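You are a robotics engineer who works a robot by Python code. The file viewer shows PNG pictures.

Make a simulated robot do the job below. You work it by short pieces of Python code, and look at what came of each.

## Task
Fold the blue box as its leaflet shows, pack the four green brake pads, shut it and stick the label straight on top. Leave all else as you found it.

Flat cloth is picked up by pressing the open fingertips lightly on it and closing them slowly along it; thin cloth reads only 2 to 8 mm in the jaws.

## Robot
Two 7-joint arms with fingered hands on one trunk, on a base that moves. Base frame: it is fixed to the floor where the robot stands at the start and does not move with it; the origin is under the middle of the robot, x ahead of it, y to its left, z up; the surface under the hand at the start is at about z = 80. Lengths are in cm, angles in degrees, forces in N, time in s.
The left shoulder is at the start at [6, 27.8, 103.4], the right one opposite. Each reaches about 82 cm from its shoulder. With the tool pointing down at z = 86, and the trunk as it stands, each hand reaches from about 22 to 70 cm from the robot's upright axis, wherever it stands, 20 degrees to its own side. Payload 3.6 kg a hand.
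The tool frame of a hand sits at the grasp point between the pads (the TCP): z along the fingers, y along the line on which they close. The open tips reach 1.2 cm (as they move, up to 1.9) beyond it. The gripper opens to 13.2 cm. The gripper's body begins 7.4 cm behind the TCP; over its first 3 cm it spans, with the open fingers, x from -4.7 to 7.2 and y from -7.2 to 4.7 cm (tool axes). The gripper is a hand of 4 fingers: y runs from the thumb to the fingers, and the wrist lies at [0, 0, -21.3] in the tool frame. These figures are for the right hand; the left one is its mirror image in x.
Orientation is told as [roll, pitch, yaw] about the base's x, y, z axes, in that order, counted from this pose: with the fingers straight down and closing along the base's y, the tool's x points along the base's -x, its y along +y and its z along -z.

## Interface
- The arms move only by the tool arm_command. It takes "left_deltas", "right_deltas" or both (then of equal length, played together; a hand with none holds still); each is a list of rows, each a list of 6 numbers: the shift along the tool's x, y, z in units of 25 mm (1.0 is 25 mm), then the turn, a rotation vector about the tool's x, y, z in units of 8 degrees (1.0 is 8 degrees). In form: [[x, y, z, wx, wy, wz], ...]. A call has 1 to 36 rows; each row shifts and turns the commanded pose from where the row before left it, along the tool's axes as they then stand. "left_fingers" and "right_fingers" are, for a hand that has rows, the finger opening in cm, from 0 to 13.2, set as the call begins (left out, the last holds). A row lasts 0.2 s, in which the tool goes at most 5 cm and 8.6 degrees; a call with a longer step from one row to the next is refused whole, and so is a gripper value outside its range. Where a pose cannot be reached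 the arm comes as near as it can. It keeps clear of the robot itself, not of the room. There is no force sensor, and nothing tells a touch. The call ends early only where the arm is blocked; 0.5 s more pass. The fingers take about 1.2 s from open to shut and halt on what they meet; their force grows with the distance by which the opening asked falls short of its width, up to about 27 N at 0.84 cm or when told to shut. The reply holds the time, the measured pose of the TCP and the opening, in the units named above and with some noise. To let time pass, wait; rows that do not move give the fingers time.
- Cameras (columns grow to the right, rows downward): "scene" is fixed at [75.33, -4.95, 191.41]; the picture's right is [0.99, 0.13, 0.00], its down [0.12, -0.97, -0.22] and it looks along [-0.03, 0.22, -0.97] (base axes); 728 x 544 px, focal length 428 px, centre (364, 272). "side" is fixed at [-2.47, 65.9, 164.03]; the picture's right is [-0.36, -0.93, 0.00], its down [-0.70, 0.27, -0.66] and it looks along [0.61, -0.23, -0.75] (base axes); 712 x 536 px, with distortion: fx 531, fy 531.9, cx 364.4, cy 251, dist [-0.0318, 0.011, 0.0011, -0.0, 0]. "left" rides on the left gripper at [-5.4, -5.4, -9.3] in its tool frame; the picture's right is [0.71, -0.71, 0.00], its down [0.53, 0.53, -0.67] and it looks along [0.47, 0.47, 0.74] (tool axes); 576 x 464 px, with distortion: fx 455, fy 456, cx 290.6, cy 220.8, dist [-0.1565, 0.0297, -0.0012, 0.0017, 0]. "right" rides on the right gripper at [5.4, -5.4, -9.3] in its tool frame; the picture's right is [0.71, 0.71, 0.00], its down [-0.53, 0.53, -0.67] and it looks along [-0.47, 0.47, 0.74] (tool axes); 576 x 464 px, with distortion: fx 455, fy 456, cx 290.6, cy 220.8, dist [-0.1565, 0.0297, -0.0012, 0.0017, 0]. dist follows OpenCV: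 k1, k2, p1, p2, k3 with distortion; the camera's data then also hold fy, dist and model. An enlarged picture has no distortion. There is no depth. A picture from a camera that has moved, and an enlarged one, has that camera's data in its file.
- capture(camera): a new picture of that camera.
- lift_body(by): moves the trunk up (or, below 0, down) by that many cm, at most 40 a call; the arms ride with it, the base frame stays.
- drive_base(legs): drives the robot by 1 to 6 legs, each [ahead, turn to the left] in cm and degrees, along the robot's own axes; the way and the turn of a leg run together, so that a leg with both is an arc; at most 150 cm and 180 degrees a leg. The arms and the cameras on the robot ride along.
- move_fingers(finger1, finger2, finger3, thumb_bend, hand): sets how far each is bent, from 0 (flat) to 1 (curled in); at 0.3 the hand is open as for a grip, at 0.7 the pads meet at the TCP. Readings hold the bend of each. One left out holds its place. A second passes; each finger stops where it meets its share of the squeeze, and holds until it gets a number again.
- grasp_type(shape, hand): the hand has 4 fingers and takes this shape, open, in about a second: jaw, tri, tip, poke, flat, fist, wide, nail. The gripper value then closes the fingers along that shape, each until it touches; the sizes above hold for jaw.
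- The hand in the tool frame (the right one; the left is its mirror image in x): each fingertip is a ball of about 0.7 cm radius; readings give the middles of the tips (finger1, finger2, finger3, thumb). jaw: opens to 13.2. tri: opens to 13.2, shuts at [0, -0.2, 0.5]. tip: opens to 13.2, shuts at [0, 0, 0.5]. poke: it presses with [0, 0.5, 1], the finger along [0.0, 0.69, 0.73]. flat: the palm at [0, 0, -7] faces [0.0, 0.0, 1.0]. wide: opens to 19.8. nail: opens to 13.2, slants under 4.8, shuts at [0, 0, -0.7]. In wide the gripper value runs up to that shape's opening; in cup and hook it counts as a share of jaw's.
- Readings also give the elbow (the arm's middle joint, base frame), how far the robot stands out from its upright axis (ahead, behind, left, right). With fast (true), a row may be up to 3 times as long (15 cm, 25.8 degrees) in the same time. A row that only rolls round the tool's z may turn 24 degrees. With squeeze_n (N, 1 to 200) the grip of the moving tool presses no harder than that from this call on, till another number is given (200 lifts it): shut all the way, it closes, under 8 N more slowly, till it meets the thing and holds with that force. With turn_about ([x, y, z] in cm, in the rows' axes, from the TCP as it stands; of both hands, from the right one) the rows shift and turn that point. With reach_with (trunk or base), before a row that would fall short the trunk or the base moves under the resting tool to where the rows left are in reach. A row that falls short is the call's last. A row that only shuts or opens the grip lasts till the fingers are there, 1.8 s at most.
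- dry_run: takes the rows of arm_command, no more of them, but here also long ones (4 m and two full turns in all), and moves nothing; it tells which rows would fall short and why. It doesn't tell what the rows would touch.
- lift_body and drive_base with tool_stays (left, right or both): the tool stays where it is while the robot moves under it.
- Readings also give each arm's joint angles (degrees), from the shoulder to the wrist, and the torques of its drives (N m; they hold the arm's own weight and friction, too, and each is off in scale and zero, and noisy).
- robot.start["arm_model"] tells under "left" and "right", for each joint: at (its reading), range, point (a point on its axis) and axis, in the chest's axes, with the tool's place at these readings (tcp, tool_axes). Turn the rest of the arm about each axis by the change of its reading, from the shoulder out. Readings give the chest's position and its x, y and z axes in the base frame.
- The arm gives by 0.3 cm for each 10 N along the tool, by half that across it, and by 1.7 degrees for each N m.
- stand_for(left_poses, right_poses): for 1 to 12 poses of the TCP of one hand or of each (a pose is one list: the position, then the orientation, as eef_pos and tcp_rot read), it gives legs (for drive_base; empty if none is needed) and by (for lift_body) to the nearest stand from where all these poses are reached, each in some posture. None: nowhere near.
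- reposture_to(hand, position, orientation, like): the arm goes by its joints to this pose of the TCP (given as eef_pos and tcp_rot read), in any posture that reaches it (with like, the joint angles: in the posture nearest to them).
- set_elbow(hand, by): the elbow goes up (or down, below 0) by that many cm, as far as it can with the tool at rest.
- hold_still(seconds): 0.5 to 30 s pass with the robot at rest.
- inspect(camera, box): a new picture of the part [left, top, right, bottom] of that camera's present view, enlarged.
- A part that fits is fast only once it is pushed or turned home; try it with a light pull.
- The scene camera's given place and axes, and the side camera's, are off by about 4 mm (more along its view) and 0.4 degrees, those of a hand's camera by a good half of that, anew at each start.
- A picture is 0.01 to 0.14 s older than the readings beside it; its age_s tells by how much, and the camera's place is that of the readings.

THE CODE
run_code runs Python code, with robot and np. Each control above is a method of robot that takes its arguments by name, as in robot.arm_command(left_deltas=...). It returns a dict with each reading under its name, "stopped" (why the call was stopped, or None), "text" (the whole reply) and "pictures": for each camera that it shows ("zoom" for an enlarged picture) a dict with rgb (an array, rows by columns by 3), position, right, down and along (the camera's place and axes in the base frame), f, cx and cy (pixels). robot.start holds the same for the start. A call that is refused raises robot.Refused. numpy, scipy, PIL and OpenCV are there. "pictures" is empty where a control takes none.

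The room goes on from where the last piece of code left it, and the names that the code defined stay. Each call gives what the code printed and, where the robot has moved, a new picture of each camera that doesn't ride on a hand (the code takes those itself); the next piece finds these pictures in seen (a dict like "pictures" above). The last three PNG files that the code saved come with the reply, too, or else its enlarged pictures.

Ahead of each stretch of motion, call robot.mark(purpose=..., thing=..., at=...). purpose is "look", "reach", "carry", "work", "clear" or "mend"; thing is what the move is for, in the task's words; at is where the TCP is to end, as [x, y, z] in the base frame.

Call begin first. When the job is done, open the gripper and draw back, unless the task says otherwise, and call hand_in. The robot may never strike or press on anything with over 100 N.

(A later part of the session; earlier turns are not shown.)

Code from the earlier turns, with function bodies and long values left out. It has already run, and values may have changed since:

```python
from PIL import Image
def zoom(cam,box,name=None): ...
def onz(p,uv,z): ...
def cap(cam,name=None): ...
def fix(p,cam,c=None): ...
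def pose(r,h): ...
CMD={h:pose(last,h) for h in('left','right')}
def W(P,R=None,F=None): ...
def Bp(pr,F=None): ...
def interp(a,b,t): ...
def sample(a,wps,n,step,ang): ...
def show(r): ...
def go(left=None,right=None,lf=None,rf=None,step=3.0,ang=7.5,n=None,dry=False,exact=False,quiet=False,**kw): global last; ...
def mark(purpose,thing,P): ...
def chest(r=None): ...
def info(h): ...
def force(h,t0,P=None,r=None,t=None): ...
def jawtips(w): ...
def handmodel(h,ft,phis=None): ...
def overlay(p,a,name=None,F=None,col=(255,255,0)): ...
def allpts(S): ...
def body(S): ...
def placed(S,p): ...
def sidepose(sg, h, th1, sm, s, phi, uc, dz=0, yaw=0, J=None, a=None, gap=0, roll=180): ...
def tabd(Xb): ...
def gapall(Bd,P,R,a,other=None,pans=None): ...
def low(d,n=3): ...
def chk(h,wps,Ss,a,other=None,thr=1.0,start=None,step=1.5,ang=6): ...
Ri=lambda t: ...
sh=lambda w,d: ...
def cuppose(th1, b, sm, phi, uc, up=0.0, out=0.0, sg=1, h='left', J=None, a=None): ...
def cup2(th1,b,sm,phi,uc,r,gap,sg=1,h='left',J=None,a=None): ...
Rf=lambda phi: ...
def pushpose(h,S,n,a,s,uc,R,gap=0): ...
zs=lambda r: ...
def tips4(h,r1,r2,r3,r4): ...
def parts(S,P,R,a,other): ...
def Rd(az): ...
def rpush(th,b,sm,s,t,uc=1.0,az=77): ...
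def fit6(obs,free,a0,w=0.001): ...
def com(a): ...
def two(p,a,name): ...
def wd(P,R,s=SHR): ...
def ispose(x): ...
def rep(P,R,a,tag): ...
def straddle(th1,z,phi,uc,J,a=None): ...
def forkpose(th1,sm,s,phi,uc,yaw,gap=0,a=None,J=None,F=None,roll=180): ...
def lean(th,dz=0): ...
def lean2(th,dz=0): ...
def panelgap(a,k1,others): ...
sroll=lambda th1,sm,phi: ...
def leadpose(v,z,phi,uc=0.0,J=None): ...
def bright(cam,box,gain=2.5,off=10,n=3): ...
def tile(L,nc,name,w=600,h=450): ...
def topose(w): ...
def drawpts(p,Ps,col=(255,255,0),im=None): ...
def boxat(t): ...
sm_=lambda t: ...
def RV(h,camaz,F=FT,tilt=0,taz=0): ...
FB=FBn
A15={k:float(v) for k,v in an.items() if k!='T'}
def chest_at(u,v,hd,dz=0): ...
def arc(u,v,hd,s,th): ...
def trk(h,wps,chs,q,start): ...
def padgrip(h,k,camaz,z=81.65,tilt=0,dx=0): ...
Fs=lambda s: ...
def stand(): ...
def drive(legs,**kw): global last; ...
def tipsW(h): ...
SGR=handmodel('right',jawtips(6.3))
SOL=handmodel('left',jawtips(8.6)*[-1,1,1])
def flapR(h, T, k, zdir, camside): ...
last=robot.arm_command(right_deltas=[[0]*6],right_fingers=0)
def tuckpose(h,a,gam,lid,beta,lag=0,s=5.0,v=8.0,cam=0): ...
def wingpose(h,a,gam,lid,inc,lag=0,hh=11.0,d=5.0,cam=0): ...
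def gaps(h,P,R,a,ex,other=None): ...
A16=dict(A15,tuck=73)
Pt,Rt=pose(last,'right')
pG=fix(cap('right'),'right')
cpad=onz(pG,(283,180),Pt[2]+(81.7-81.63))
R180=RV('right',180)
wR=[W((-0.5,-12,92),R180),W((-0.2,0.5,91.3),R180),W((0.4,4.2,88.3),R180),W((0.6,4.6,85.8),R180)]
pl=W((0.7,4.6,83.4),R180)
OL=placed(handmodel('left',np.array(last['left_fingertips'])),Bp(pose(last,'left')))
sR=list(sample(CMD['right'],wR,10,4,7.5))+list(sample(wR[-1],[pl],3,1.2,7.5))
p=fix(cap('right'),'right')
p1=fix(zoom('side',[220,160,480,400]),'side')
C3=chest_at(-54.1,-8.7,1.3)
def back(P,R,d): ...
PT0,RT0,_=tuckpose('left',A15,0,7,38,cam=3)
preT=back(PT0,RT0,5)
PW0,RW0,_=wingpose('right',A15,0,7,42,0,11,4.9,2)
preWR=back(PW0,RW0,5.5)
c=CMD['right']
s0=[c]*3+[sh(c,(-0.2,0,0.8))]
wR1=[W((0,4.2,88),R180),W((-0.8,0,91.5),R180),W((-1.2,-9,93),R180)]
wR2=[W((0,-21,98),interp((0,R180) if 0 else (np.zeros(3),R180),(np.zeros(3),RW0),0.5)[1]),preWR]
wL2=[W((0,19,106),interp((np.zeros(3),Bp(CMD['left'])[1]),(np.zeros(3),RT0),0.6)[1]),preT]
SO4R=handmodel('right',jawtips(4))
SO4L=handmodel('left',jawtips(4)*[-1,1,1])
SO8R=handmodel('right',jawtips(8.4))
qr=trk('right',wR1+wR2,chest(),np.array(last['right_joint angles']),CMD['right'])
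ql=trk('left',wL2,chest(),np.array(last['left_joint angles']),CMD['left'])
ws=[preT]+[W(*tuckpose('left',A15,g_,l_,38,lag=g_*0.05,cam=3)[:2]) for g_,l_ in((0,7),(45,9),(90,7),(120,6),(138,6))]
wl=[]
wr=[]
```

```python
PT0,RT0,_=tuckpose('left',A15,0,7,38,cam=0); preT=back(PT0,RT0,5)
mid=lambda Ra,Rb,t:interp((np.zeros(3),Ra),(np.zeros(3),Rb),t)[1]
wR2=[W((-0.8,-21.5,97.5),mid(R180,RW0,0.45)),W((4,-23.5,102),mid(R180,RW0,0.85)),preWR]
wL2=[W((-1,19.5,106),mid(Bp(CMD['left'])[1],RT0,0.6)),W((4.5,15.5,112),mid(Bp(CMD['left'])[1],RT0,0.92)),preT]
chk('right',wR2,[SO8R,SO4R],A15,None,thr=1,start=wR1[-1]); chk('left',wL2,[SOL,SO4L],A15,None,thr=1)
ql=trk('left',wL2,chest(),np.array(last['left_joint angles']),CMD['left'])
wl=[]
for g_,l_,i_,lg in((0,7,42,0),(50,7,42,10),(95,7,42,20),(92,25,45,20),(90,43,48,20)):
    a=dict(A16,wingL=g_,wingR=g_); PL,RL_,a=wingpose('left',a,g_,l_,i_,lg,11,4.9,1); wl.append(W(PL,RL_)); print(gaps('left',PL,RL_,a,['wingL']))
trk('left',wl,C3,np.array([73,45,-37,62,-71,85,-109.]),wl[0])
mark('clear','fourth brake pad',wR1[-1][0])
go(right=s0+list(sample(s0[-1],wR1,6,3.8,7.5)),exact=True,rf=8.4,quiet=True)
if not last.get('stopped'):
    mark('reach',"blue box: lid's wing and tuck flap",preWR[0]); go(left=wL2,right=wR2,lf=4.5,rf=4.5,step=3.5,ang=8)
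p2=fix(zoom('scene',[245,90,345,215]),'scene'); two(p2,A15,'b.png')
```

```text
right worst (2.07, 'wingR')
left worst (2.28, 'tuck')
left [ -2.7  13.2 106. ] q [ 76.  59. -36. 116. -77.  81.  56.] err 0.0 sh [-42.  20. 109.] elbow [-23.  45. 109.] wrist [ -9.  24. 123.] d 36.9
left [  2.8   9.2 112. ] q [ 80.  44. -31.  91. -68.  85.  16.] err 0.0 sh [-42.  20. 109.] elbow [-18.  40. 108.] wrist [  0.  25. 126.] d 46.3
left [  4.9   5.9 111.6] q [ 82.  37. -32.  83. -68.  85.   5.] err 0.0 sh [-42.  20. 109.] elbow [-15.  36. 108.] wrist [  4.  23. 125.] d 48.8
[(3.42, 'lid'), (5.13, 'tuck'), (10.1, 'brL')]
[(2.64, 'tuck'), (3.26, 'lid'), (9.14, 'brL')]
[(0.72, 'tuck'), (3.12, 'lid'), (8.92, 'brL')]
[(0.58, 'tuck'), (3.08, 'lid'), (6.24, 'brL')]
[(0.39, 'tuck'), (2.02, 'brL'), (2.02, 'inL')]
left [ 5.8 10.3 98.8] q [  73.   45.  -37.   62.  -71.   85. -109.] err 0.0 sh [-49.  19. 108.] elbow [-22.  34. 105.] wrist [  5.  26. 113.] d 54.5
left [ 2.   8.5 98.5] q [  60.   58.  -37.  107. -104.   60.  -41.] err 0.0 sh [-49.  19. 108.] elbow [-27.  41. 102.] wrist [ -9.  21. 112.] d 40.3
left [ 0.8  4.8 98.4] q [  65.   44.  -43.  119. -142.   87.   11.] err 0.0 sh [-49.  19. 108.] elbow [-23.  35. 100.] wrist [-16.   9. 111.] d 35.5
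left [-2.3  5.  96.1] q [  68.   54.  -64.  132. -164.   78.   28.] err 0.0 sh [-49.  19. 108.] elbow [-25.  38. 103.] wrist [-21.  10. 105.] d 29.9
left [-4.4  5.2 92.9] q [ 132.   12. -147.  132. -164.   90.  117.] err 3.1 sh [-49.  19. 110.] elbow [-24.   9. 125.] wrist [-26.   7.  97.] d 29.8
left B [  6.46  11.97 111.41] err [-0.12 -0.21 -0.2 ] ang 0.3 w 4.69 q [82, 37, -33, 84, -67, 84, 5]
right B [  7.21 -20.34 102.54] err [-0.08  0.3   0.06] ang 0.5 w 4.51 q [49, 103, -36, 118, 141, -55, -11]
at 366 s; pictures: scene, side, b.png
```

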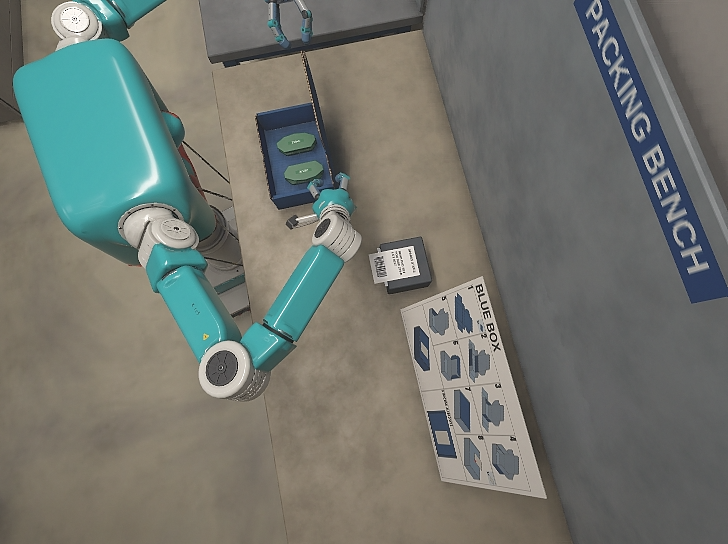

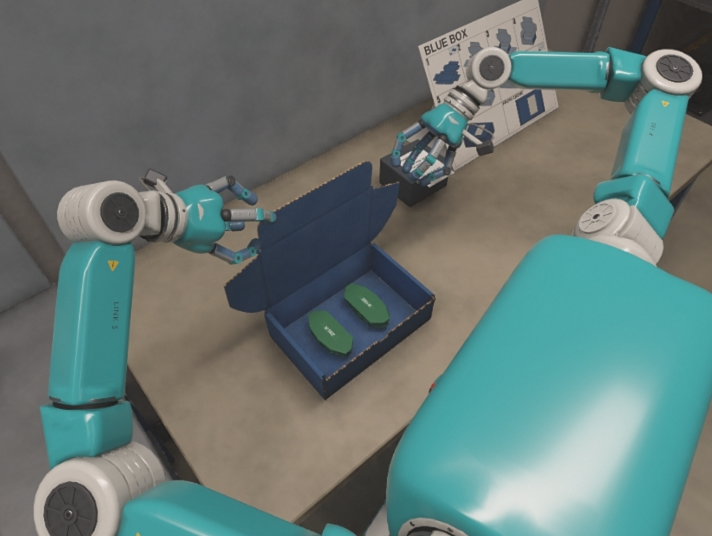

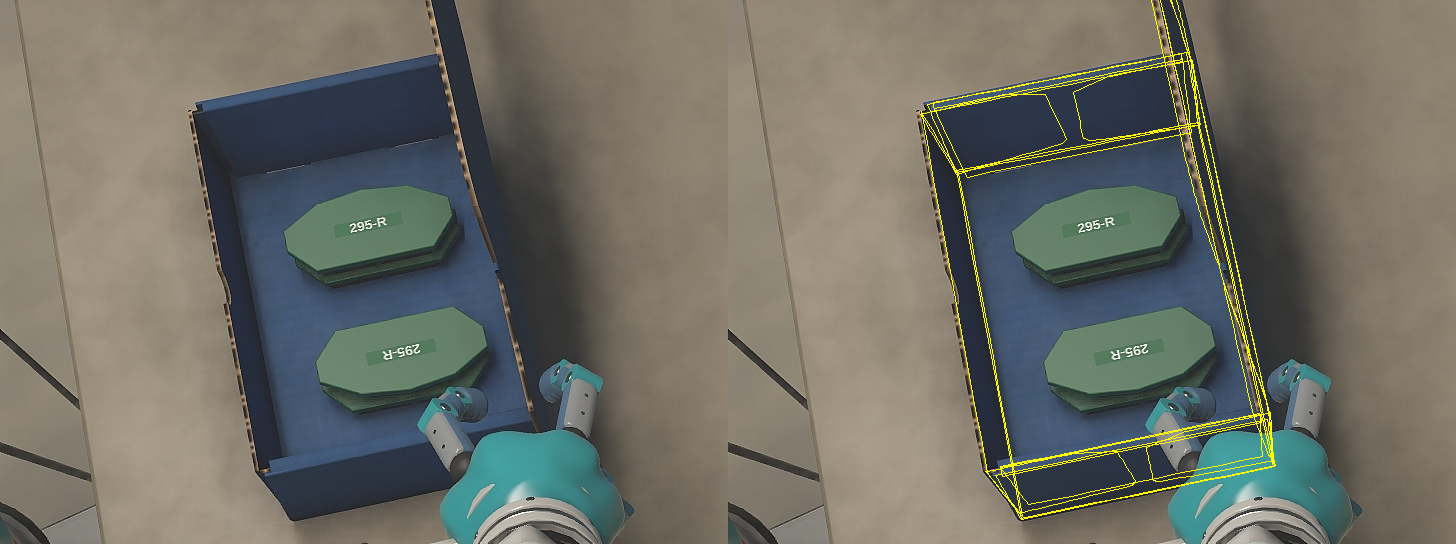

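```python
for cam,q0_ in ((0,-19.),(1,-109.)):
  for plan in ([(0,7,42,0),(50,7,42,15),(95,7,42,30),(92,25,48,35),(90,45,55,38)],):
    wl=[];wr=[]
    for g_,l_,i_,lg in plan:
        a=dict(A16,wingL=g_,wingR=g_); PL,RL_,a=wingpose('left',a,g_,l_,i_,lg,10.8,4.9,cam); PR_,RR_,a=wingpose('right',a,g_,l_,i_,lg,10.8,4.9,2); wl.append(W(PL,RL_)); wr.append(W(PR_,RR_)); print(gaps('left',PL,RL_,a,['wingL']),gaps('right',PR_,RR_,a,['wingR']))
    trk('left',wl,C3,np.array([73,45,-37,62,-71,85,q0_]),wl[0])
trk('right',wr,C3,np.array([80,51,-57,67,124,-71,-18.]),wr[0]);
```

```text
[(3.42, 'lid'), (5.22, 'tuck'), (9.92, 'brL')] [(3.42, 'lid'), (5.22, 'tuck'), (9.89, 'brR')]
[(2.95, 'tuck'), (3.19, 'lid'), (8.95, 'brL')] [(2.95, 'tuck'), (3.19, 'lid'), (8.94, 'brR')]
[(1.12, 'tuck'), (2.98, 'lid'), (8.73, 'brL')] [(1.12, 'tuck'), (2.98, 'lid'), (8.71, 'brR')]
[(0.88, 'tuck'), (2.82, 'lid'), (6.0, 'brL')] [(0.88, 'tuck'), (2.82, 'lid'), (5.98, 'brR')]
[(0.41, 'tuck'), (1.31, 'brL'), (1.31, 'inL')] [(0.41, 'tuck'), (1.29, 'brR'), (1.29, 'inR')]
left [ 5.9 10.3 98.6] q [ 73.  45. -37.  62. -71.  85. -19.] err 0.0 sh [-49.  19. 108.] elbow [-22.  34. 104.] wrist [  5.  26. 113.] d 54.5
left [ 2.   8.5 98.3] q [ 60.  58. -36. 104. -98.  60.  40.] err 0.0 sh [-49.  19. 108.] elbow [-27.  41. 102.] wrist [ -8.  21. 112.] d 41.4
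left [ 0.8  4.8 98.2] q [  63.   48.  -41.  118. -136.   78.   90.] err 0.0 sh [-49.  19. 108.] elbow [-24.  36. 100.] wrist [-15.  11. 111.] d 35.8
left [-2.2  5.1 95.9] q [  54.   52.  -44.  129. -151.   70.   87.] err 0.0 sh [-50.  19. 108.] elbow [-28.  39.  98.] wrist [-19.  13. 106.] d 31.0
left [-4.4  5.2 92.4] q [  18.   10.  -11.  132. -164.   70.   23.] err 2.1 sh [-51.  20. 107.] elbow [-40.  24.  78.] wrist [-23.  15.  99.] d 29.6
[(3.42, 'lid'), (5.22, 'tuck'), (9.92, 'brL')] [(3.42, 'lid'), (5.22, 'tuck'), (9.89, 'brR')]
[(2.95, 'tuck'), (3.19, 'lid'), (8.95, 'brL')] [(2.95, 'tuck'), (3.19, 'lid'), (8.94, 'brR')]
[(1.12, 'tuck'), (2.98, 'lid'), (8.73, 'brL')] [(1.12, 'tuck'), (2.98, 'lid'), (8.71, 'brR')]
[(0.88, 'tuck'), (2.82, 'lid'), (6.0, 'brL')] [(0.88, 'tuck'), (2.82, 'lid'), (5.98, 'brR')]
[(0.41, 'tuck'), (1.31, 'brL'), (1.31, 'inL')] [(0.41, 'tuck'), (1.29, 'brR'), (1.29, 'inR')]
left [ 5.9 10.3 98.6] q [  73.   45.  -37.   62.  -71.   85. -109.] err 0.0 sh [-49.  19. 108.] elbow [-22.  34. 104.] wrist [  5.  26. 113.] d 54.5
left [ 2.   8.5 98.3] q [ 60.  58. -36. 104. -98.  60. -50.] err 0.0 sh [-49.  19. 108.] elbow [-27.  41. 102.] wrist [ -8.  21. 112.] d 41.4
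left [ 0.8  4.8 98.2] q [  63.   48.  -41.  118. -136.   78.    0.] err 0.0 sh [-49.  19. 108.] elbow [-24.  36. 100.] wrist [-15.  11. 111.] d 35.8
left [-2.2  5.1 95.9] q [  54.   52.  -44.  129. -151.   70.   -3.] err 0.0 sh [-50.  19. 108.] elbow [-28.  39.  98.] wrist [-19.  13. 106.] d 31.0
left [-4.4  5.2 92.4] q [  18.   10.  -11.  132. -164.   70.  -67.] err 2.1 sh [-51.  20. 107.] elbow [-40.  24.  78.] wrist [-23.  15.  99.] d 29.6
right [  5.9 -22.8  98.6] q [ 80.  51. -57.  67. 124. -71. -18.] err 0.0 sh [-48. -36. 109.] elbow [-21. -51. 108.] wrist [  5. -39. 113.] d 53.3
right [  2.1 -21.   98.3] q [ 80.  66. -66. 107.  86. -41.  52.] err 0.0 sh [-48. -36. 109.] elbow [-25. -57. 111.] wrist [ -8. -34. 112.] d 40.3
right [  0.9 -17.4  98.2] q [ 81.  53. -64. 118.  46. -69. 109.] err 0.0 sh [-48. -36. 109.] elbow [-21. -52. 109.] wrist [-15. -24. 111.] d 35.9
right [ -2.1 -17.7  95.9] q [ 75.  56. -68. 129.  26. -68. 109.] err 0.0 sh [-48. -36. 108.] elbow [-23. -54. 106.] wrist [-19. -25. 106.] d 31.2
right [ -4.4 -17.8  92.4] q [ 67.  53. -76. 134.  -2. -73. 108.] err 0.0 sh [-48. -36. 108.] elbow [-23. -54. 102.] wrist [-23. -25.  99.] d 29.0
at 366 s; pictures: none, as the robot has not moved
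```

```python
p1=fix(robot.capture(camera='scene')['pictures']['scene'],'scene'); p2=fix(robot.capture(camera='side')['pictures']['side'],'side')
Image.fromarray(p1['rgb']).save('a.png'); Image.fromarray(p2['rgb']).save('b.png')
z=fix(zoom('side',[220,160,480,400],'z.png'),'side'); two(z,A15,'c.png')
```

```text
at 366 s; pictures: b.png, z.png, c.png
```

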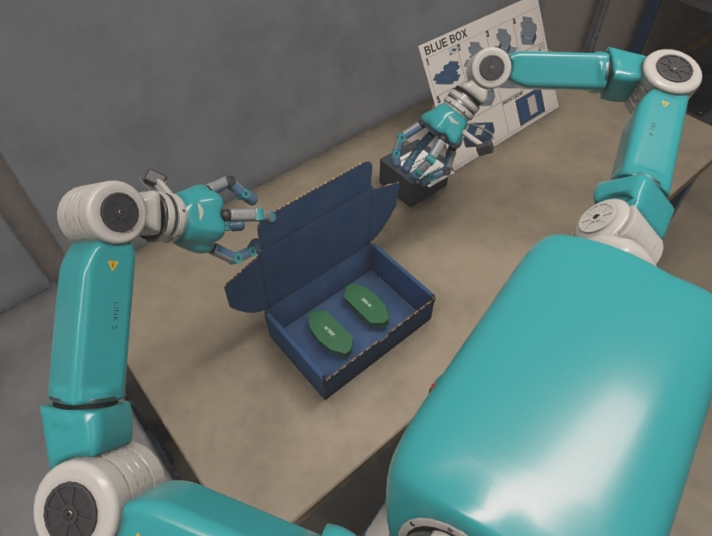

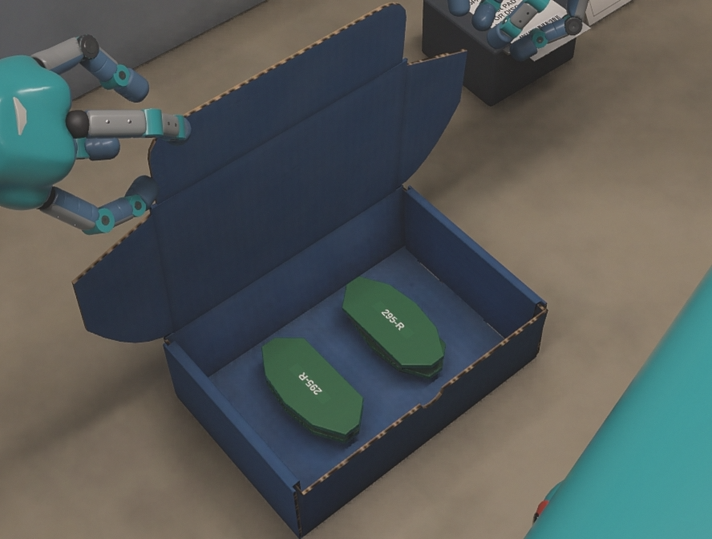

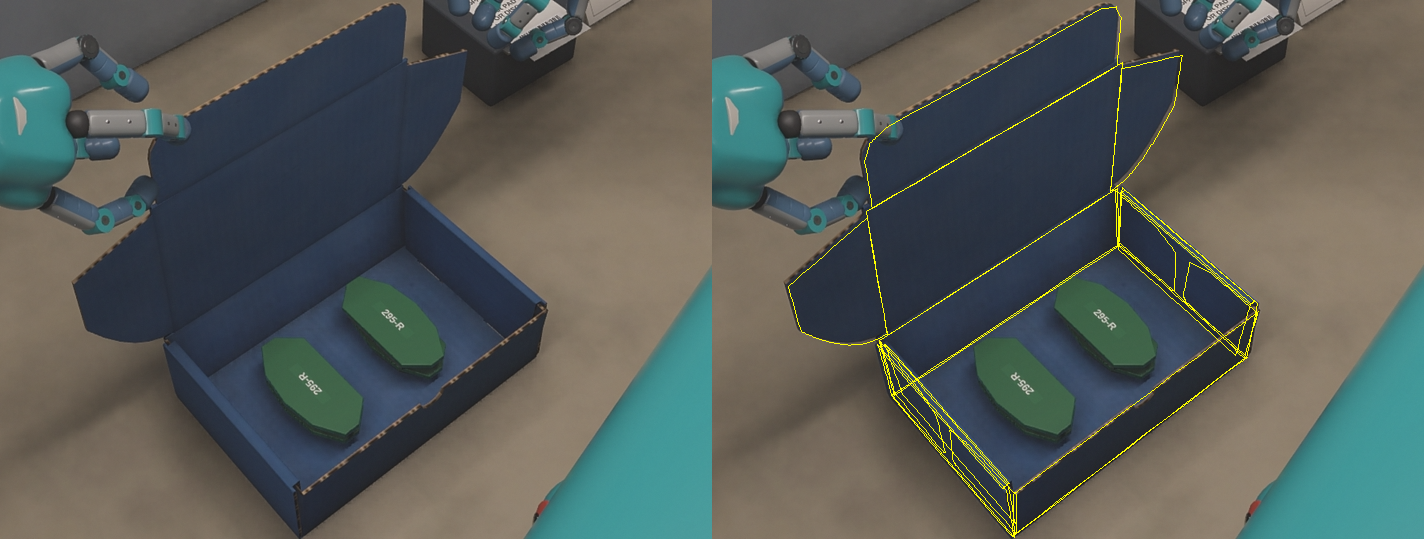

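```python
mark('reach','blue box lid tuck flap',preT[0])
r=drive([[-13.5,-13]],tool_stays='both')
show(r)
```

```text
stopped None stand (-54.6, -8.2, 0.8) L [  4.6   5.7 111.6] [ 85.  42. -33.  58. -68.  89.  -9.] R [  5.4 -26.9 102.4] [ 79.  54. -50.  66. 122. -79. -18.] chest z 107.57
['time: 370.5', 'left_eef_pos: [51.17, 62.3, 111.55]']
left B [  6.33  11.96 111.55] err [0. 0. 0.] ang 0.0 w 4.69 q [85, 42, -33, 58, -68, 89, -9]
right B [  7.08 -20.61 102.41] err [0. 0. 0.] ang 0.0 w 4.51 q [79, 54, -50, 66, 122, -79, -18]
at 370 s; pictures: scene, side
```

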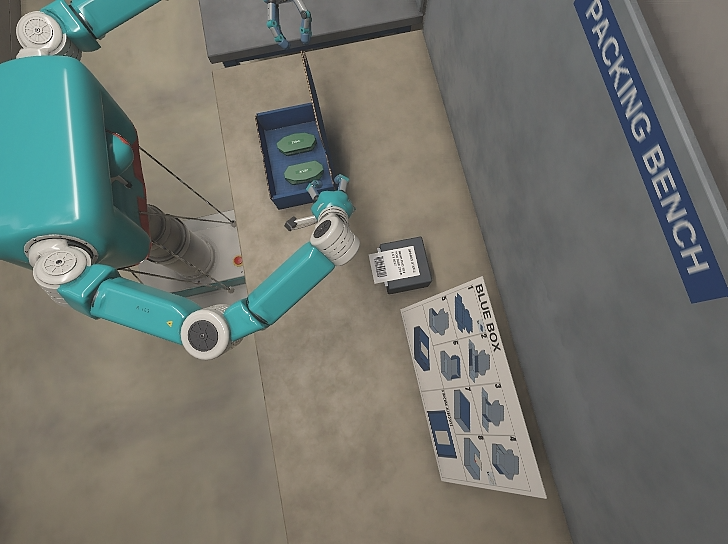

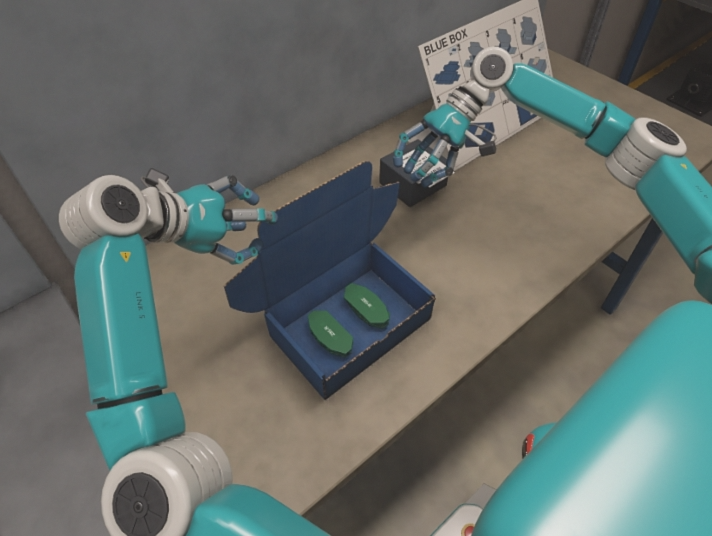

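```python
zs=fix(zoom('scene',[245,30,365,215]),'scene'); two(zs,A15,'a.png')
pl_=cap('left'); pr_=cap('right')
Image.fromarray(np.hstack([overlay(pl_,A15),overlay(pr_,A15)])).save('b.png')
zl=zoom('scene',[395,270,555,505]); Image.fromarray(np.rot90(zl['rgb'],1)).resize((zl['rgb'].shape[0]*2,zl['rgb'].shape[1]*2)).save('c.png')
```

```text
at 370 s; pictures: a.png, b.png, c.png
```

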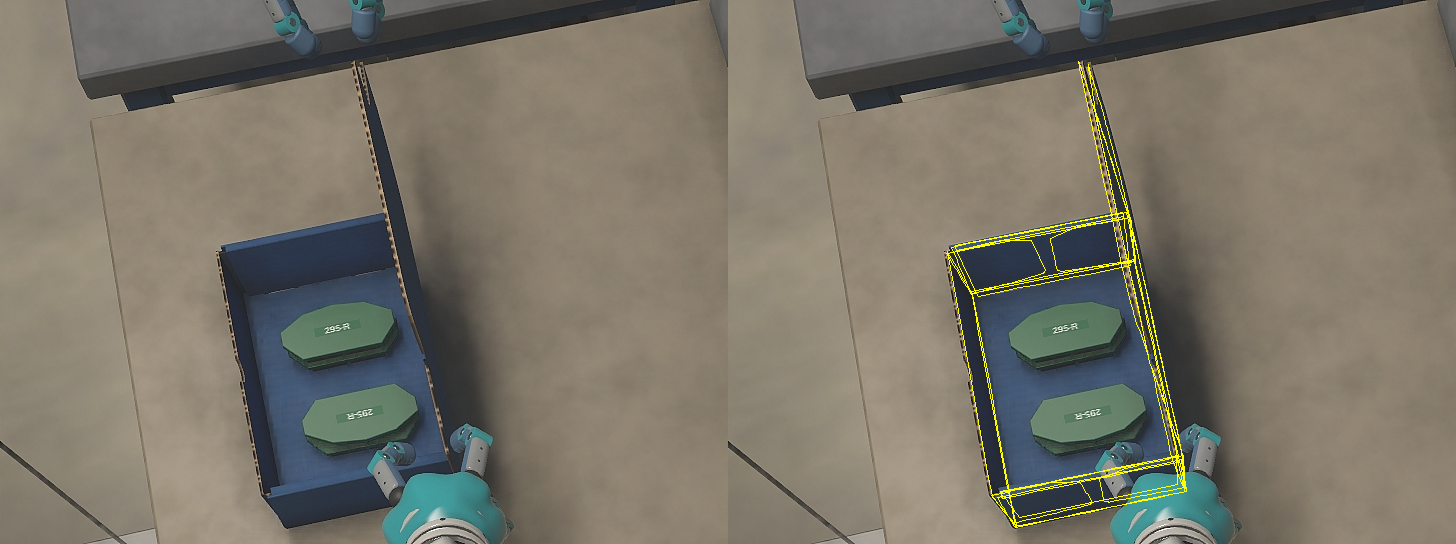

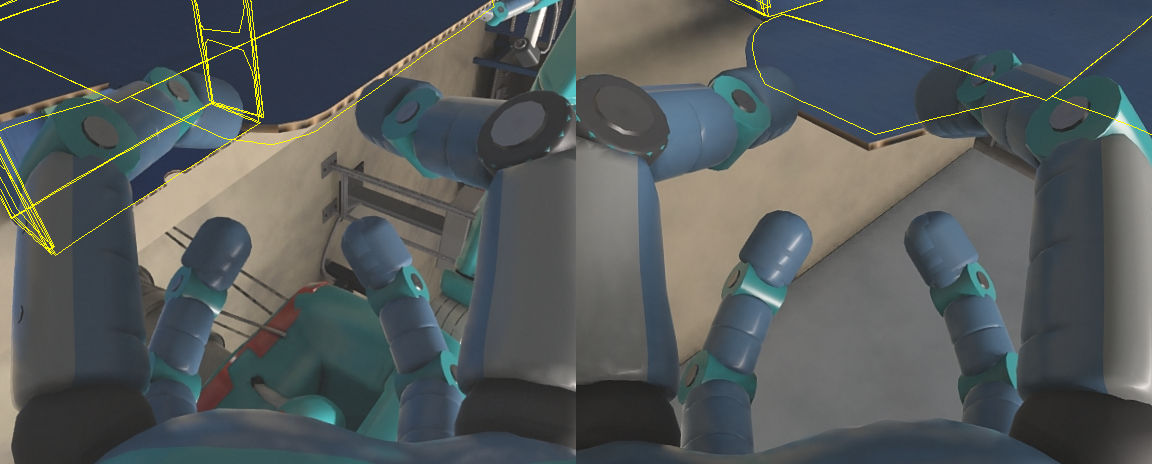

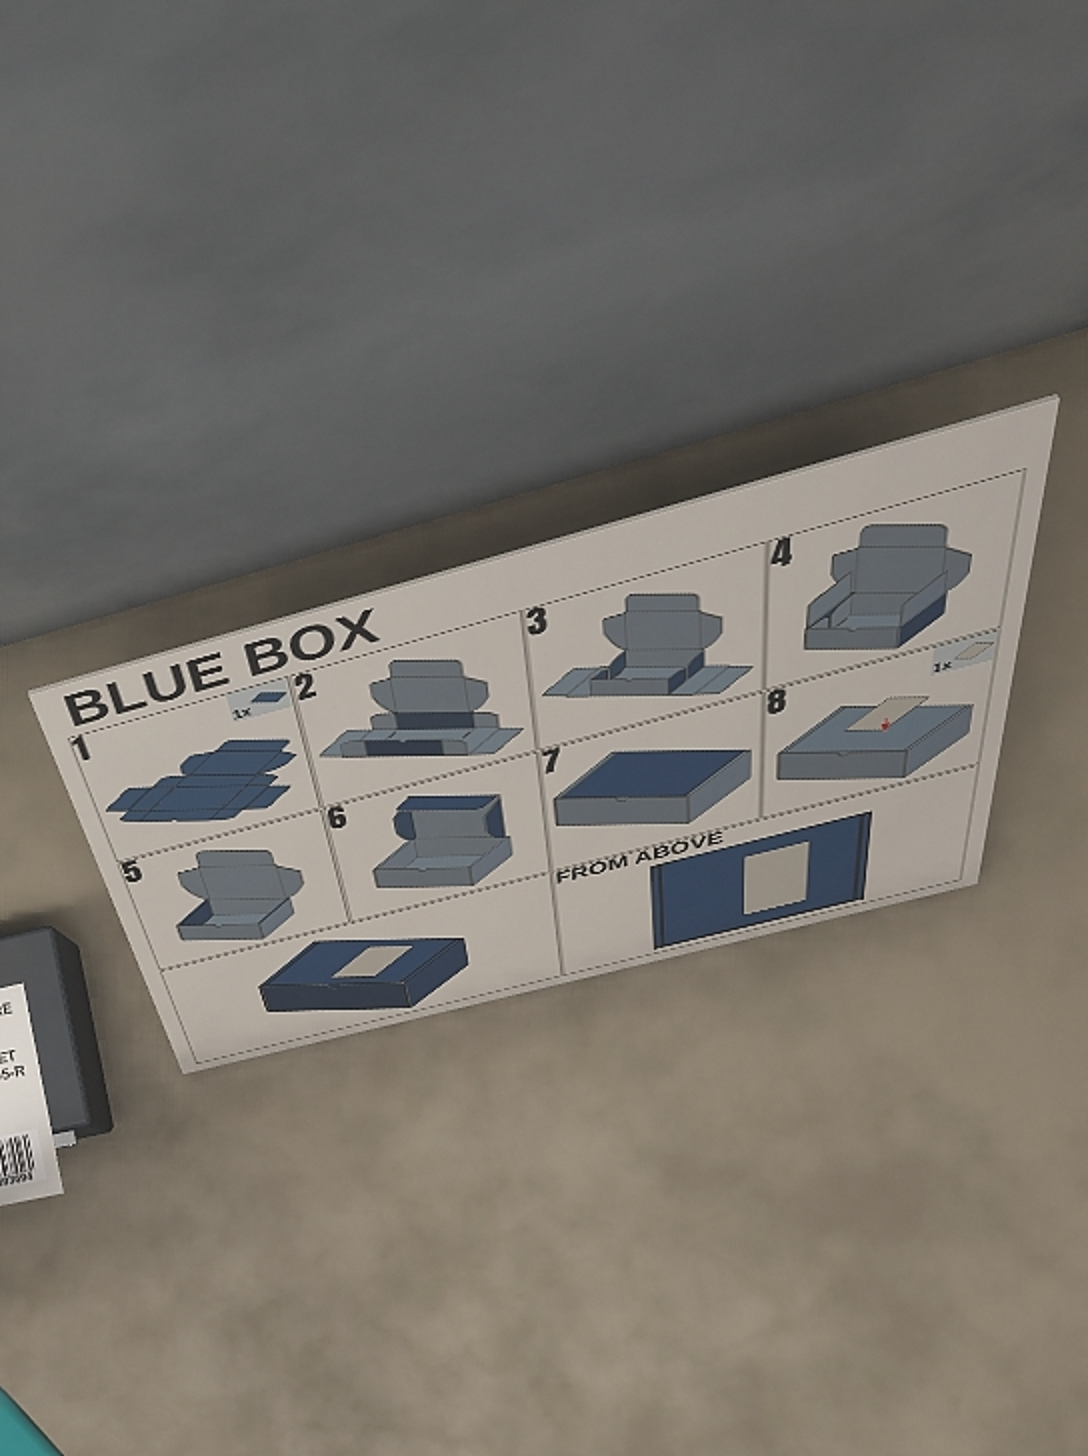

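```python
A15=dict(A15,lid=6.3)
PT0,RT0,_=tuckpose('left',A15,0,6.3,38,cam=0)
seq=[(0,6.3),(6,9.5),(12,11),(25,10),(45,8.5),(60,7.5),(75,7),(90,6.5),(105,6),(120,5.5),(138,5.5)]
TW=[]
for g,l in seq:
    P,R,a=tuckpose('left',A15,g,l,38,lag=0.05*g); TW.append(W(P,R)); print(g,l,P.round(2),gaps('left',P,R,a,['tuck']))
C3=chest()
q=trk('left',TW,C3,np.array(last['left_joint angles']),CMD['left'])
r=go(left=TW,dry=True)
print(Bp(CMD['left'])[0],PT0)
```

```text
0 6.3 [  7.07   8.24 108.56] [(3.44, 'lid'), (4.61, 'wingL'), (18.91, 'wingR')]
6 9.5 [  5.37   8.24 108.36] [(3.44, 'lid'), (4.6, 'wingL'), (18.76, 'brL')]
12 11 [  4.31   8.24 108.11] [(3.43, 'lid'), (4.58, 'wingL'), (18.33, 'brL')]
25 10 [  3.62   8.24 107.67] [(3.42, 'lid'), (4.51, 'wingL'), (17.57, 'brL')]
45 8.5 [  2.78   8.24 106.61] [(3.4, 'lid'), (4.38, 'wingL'), (15.91, 'brL')]
60 7.5 [  2.39   8.24 105.57] [(3.39, 'lid'), (4.25, 'wingL'), (14.52, 'brL')]
75 7 [  2.12   8.24 104.34] [(3.38, 'lid'), (4.11, 'wingL'), (13.06, 'brL')]
90 6.5 [  2.18   8.24 103.04] [(3.37, 'lid'), (3.85, 'wingL'), (10.49, 'brL')]
105 6 [  2.57   8.24 101.77] [(2.99, 'lid'), (3.25, 'wingL'), (7.92, 'brL')]
120 5.5 [  3.27   8.24 100.6 ] [(2.2, 'lid'), (2.3, 'wingL'), (5.62, 'brL')]
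138 5.5 [ 4.35  8.24 99.39] [(0.71, 'wingL'), (0.77, 'lid'), (3.23, 'brL')]
left [  5.4   2.  108.6] q [ 84.  38. -35.  57. -71.  85.  -9.] err 0.0 sh [-50.  19. 109.] elbow [-20.  29. 109.] wrist [  4.  19. 122.] d 55.4
left [  3.7   2.  108.4] q [ 78.  42. -34.  73. -74.  78.  -7.] err 0.0 sh [-50.  19. 109.] elbow [-21.  32. 107.] wrist [  1.  19. 121.] d 51.8
left [  2.6   2.  108.1] q [ 75.  45. -33.  82. -78.  73.  -8.] err 0.0 sh [-50.  19. 109.] elbow [-22.  34. 106.] wrist [ -2.  19. 120.] d 49.1
left [  1.9   2.  107.7] q [ 70.  47. -31.  92. -84.  65. -10.] err 0.0 sh [-50.  19. 109.] elbow [-23.  36. 104.] wrist [ -5.  19. 119.] d 45.9
left [  1.1   1.9 106.6] q [ 62.  50. -30. 104. -96.  54. -15.] err 0.0 sh [-50.  19. 108.] elbow [-25.  38. 101.] wrist [ -9.  19. 115.] d 41.6
left [  0.7   1.9 105.6] q [  55.   50.  -30.  110. -105.   45.  -19.] err 0.0 sh [-50.  20. 108.] elbow [-27.  39.  99.] wrist [-11.  19. 112.] d 39.2
left [  0.4   1.9 104.3] q [  49.   49.  -30.  114. -115.   34.  -27.] err 0.0 sh [-50.  20. 108.] elbow [-29.  39.  96.] wrist [-12.  19. 108.] d 37.8
left [  0.5   1.9 103. ] q [  44.   48.  -32.  113. -121.   22.  -37.] err 0.0 sh [-50.  20. 108.] elbow [-31.  39.  94.] wrist [-13.  19. 103.] d 37.9
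left [  0.9   1.9 101.8] q [  43.   50.  -39.  110. -124.    4.  -46.] err 0.0 sh [-50.  20. 108.] elbow [-31.  40.  94.] wrist [-12.  19.  99.] d 39.4
left [  1.6   2.  100.6] q [  46.   50.  -48.  102. -132.  -13.  -50.] err 0.0 sh [-50.  20. 108.] elbow [-30.  40.  94.] wrist [-10.  19.  95.] d 42.2
left [ 2.6  2.  99.4] q [  48.   45.  -53.   89. -143.  -33.  -54.] err 0.0 sh [-50.  20. 108.] elbow [-29.  37.  94.] wrist [-7. 19. 90.] d 46.8
19 rows; every row is in reach
left fingertips at the last pose, as now bent (base frame): [[50.2, 58.8, 102.2], [52.9, 59.8, 99.3], [51.5, 56.6, 97.0], [48.8, 55.6, 100.0]]
[  6.33  11.96 111.55] [  7.07   8.24 108.56]
at 370 s; pictures: scene, side
```

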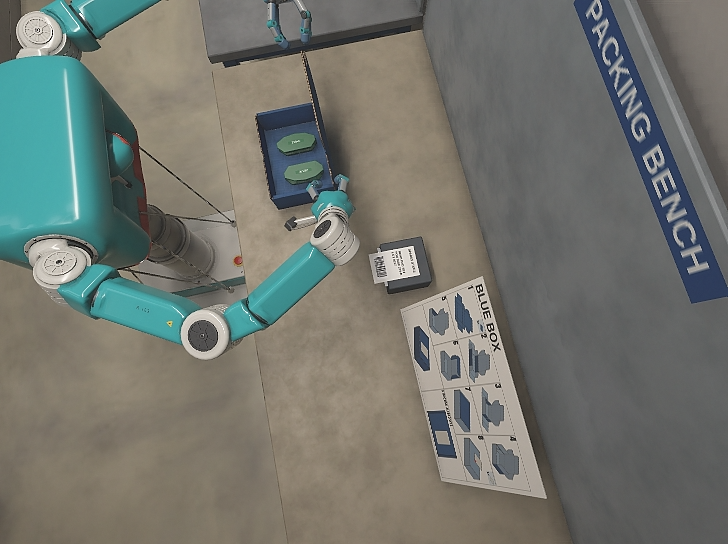

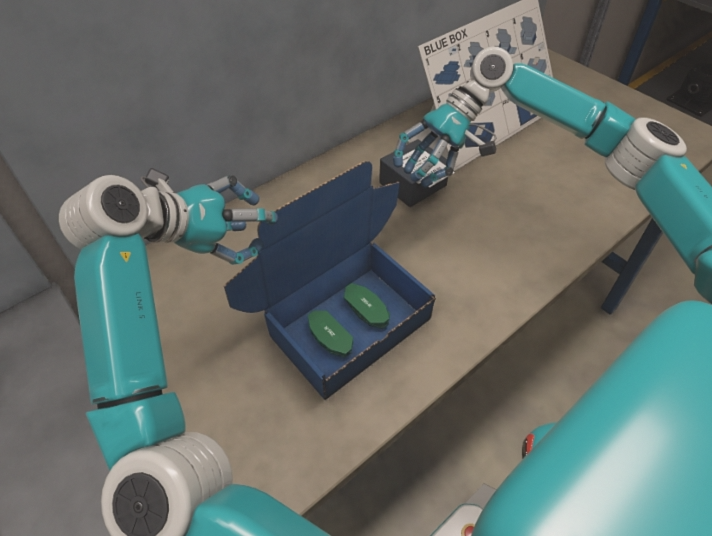

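```python
OL=(0.35,0.2,0); OR=(0.2,0,0)
TW=[sh(w,OL) for w in TW]
mark('reach','blue box lid tuck flap',TW[0][0])
r=go(left=[TW[0]],step=2.0,quiet=True)
r=go(left=[TW[0]],lf=0,n=1)
info('left'); tq0=np.array(last['left_joint torques'])
z=fix(zoom('side',[220,130,480,370]),'side'); two(z,A15,'a.png')
pl_=cap('left'); two(pl_,A15,'b.png')
```

```text
left B [  7.37   8.44 108.54] err [-0.05  0.01 -0.02] ang 0.2 w 0.34 q [84, 38, -36, 57, -71, 86, -10]
right B [  7.13 -20.63 102.4 ] err [ 0.05 -0.02 -0.01] ang 0.0 w 4.51 q [79, 54, -50, 66, 122, -79, -18]
left tips [[7.98, 8.3, 107.81], [6.78, 8.46, 107.83], [6.92, 7.84, 108.57], [7.87, 7.88, 108.75]] tool [[-0.76, -0.03, 0.58], [0.08, 0.83, 0.4], [0.62, 0.02, 0.44], [-0.02, -0.7, 0.33]] tq [15.64, 6.58, 7.66, 1.59, 0.45, -0.41, 0.04]
at 375 s; pictures: scene, side, a.png, b.png
```

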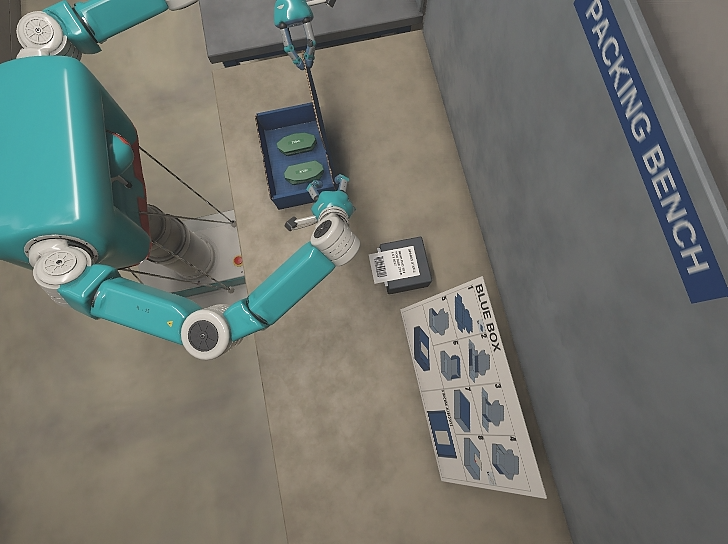

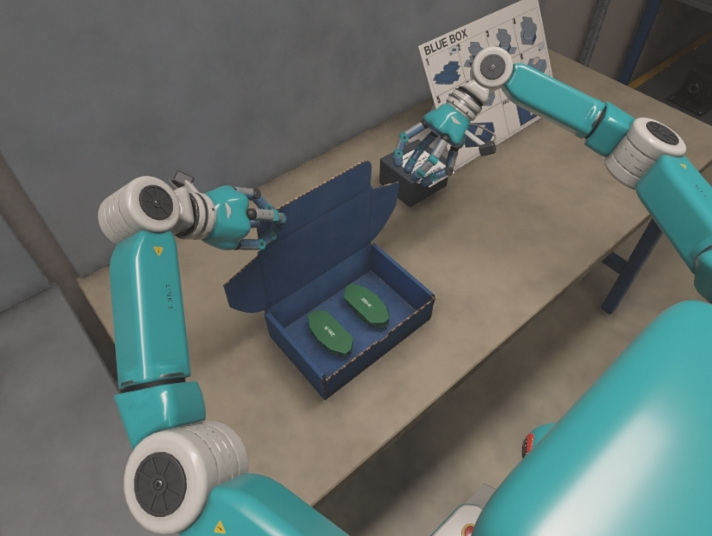

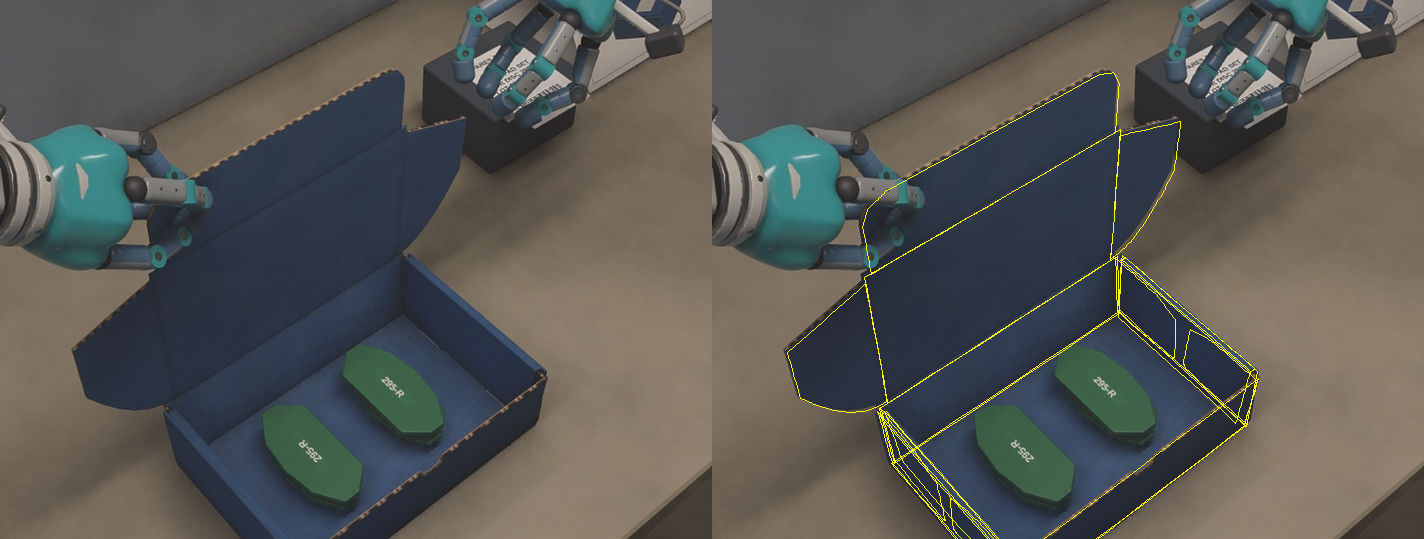

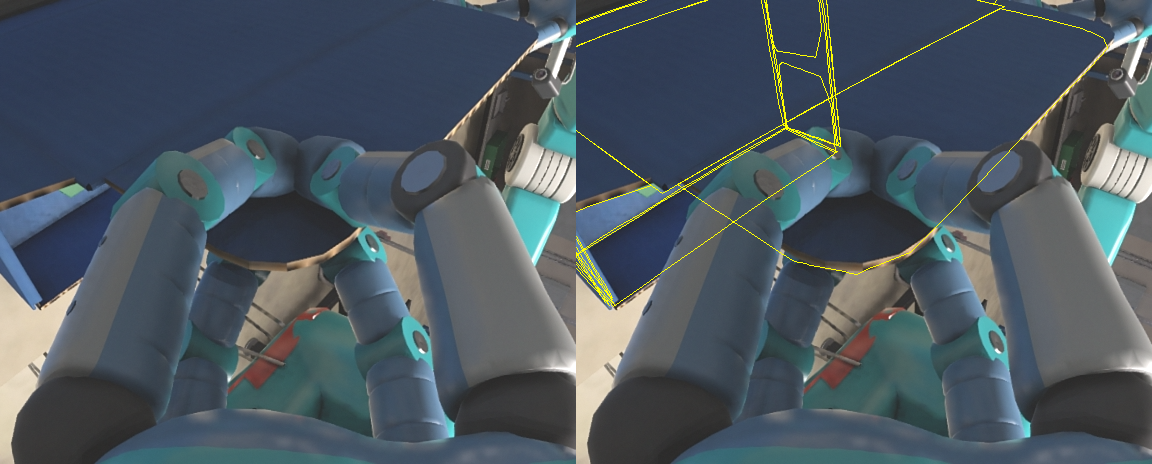

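```python
mark('work','blue box lid tuck flap',TW[-1][0])
r=go(left=TW[1:6],step=1.5,ang=6)
info('left'); print(force('left',tq0))
a_=dict(A15,tuck=60,lid=7.5)
z=fix(zoom('side',[220,130,480,370]),'side'); two(z,a_,'a.png')
zs=fix(zoom('scene',[245,30,365,215]),'scene'); two(zs,a_,'b.png')
```

```text
left B [  2.43   8.38 106.02] err [-0.31 -0.06  0.45] ang 0.5 w 0.34 q [57, 52, -31, 110, -104, 43, -19]
right B [  7.05 -20.6  102.39] err [-0.03  0.01 -0.02] ang 0.0 w 4.51 q [79, 54, -50, 65, 122, -79, -18]
left tips [[3.32, 8.28, 106.05], [2.71, 8.39, 105.14], [2.16, 7.78, 105.65], [2.51, 7.82, 106.55]] tool [[-0.7, 0.08, 0.55], [0.08, 0.83, 0.4], [0.62, 0.02, 0.44], [-0.02, -0.7, 0.33]] tq [9.32, 5.84, 5.79, 0.11, -0.22, 0.0, -0.04]
[ 7.93 -4.08 -5.24]
at 377 s; pictures: scene, side, a.png, b.png
```

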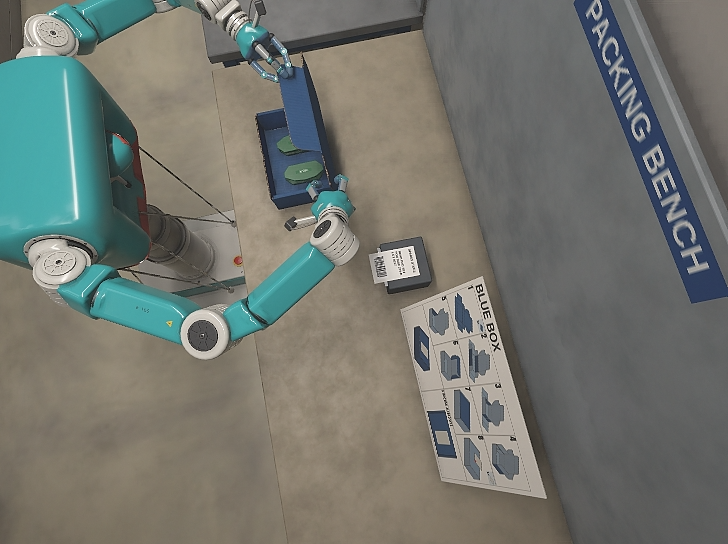

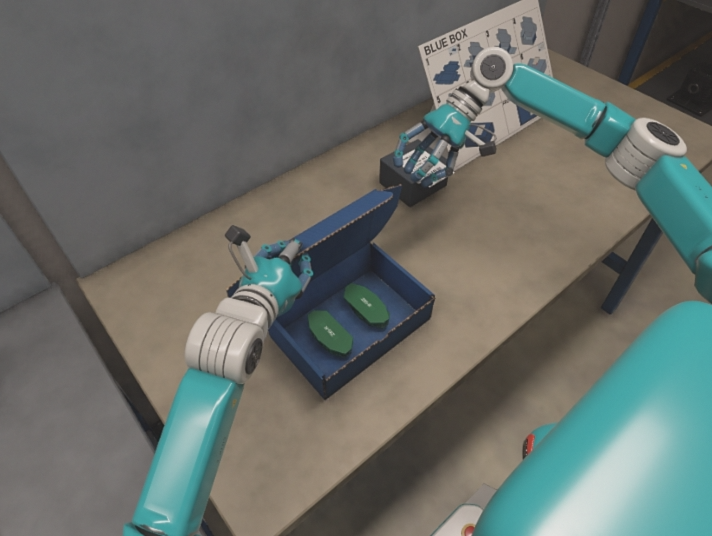

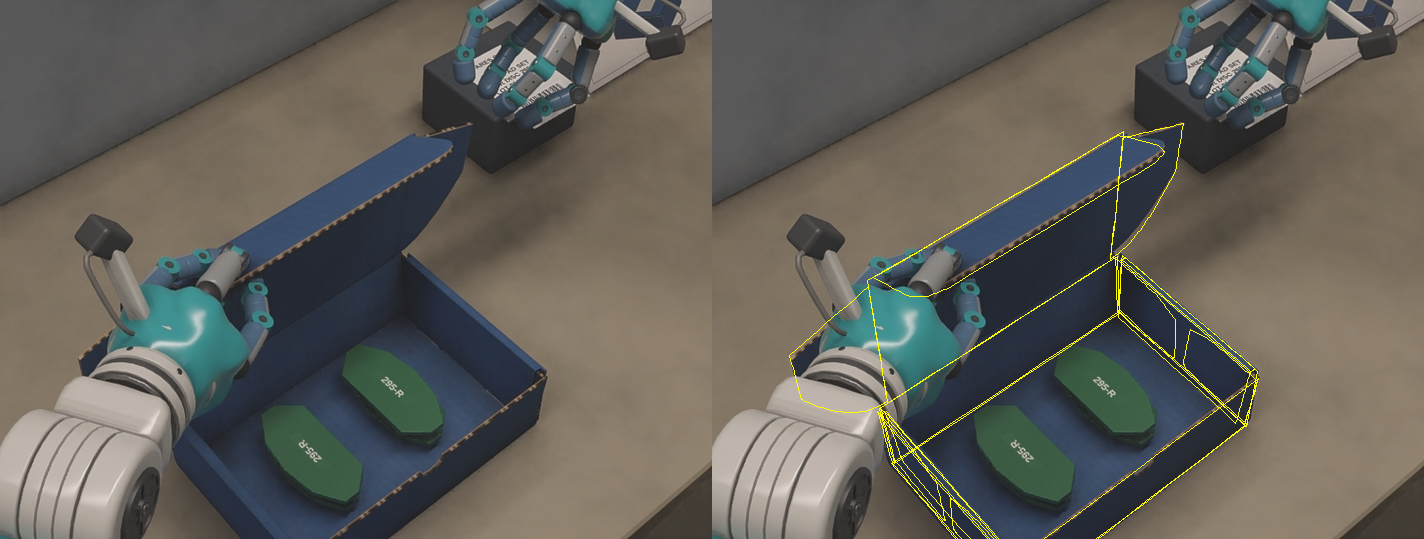

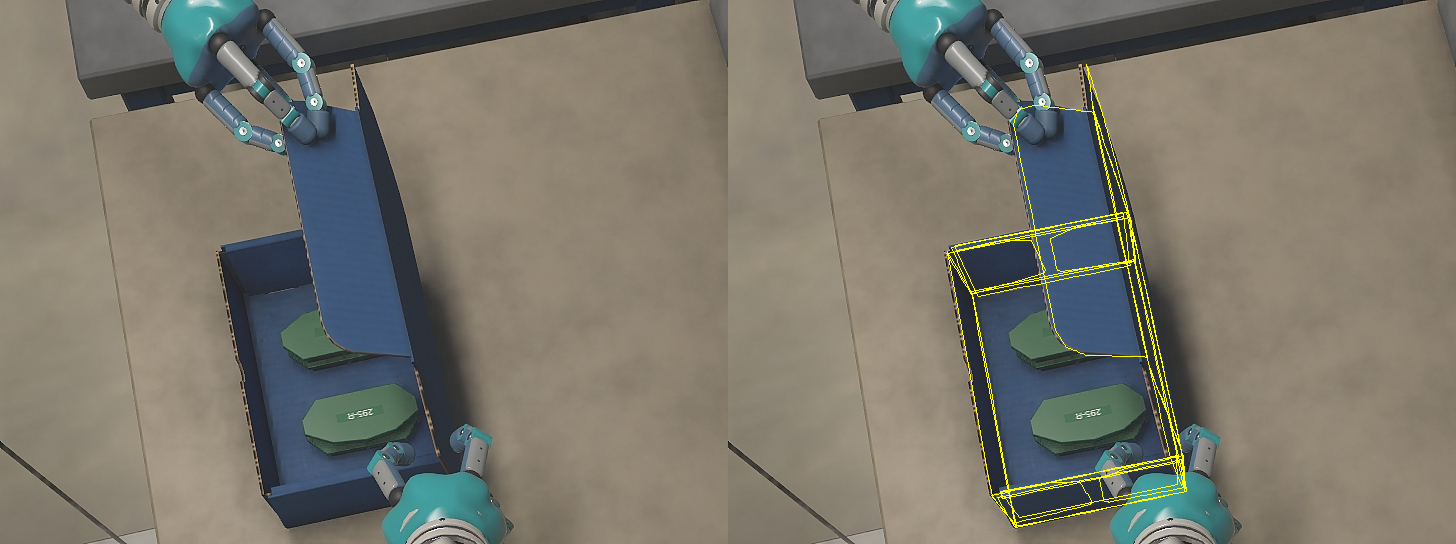

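```python
r=go(left=TW[6:],step=1.5,ang=6)
info('left')
a_=dict(A15,tuck=135,lid=6)
z=fix(zoom('side',[220,130,480,370]),'side'); two(z,a_,'a.png')
zs=fix(zoom('scene',[245,30,365,215]),'scene'); two(zs,a_,'b.png')
pr_=cap('right'); two(pr_,a_,'c.png')
```

```text
left B [ 4.24  8.37 99.91] err [-0.46 -0.07  0.52] ang 1.2 w 0.33 q [50, 47, -56, 90, -139, -34, -56]
right B [  6.98 -20.64 102.38] err [-0.1  -0.03 -0.03] ang 0.0 w 4.51 q [79, 54, -50, 65, 122, -79, -18]
left tips [[4.44, 8.18, 100.73], [5.08, 8.46, 100.0], [4.51, 7.76, 99.54], [3.75, 7.81, 100.14]] tool [[-0.63, 0.02, 0.59], [-0.03, 0.79, 0.33], [0.62, 0.02, 0.44], [-0.02, -0.7, 0.33]] tq [7.98, 6.01, 3.54, 1.3, 0.16, 0.92, 0.25]
at 380 s; pictures: scene, side, a.png, b.png, c.png
```

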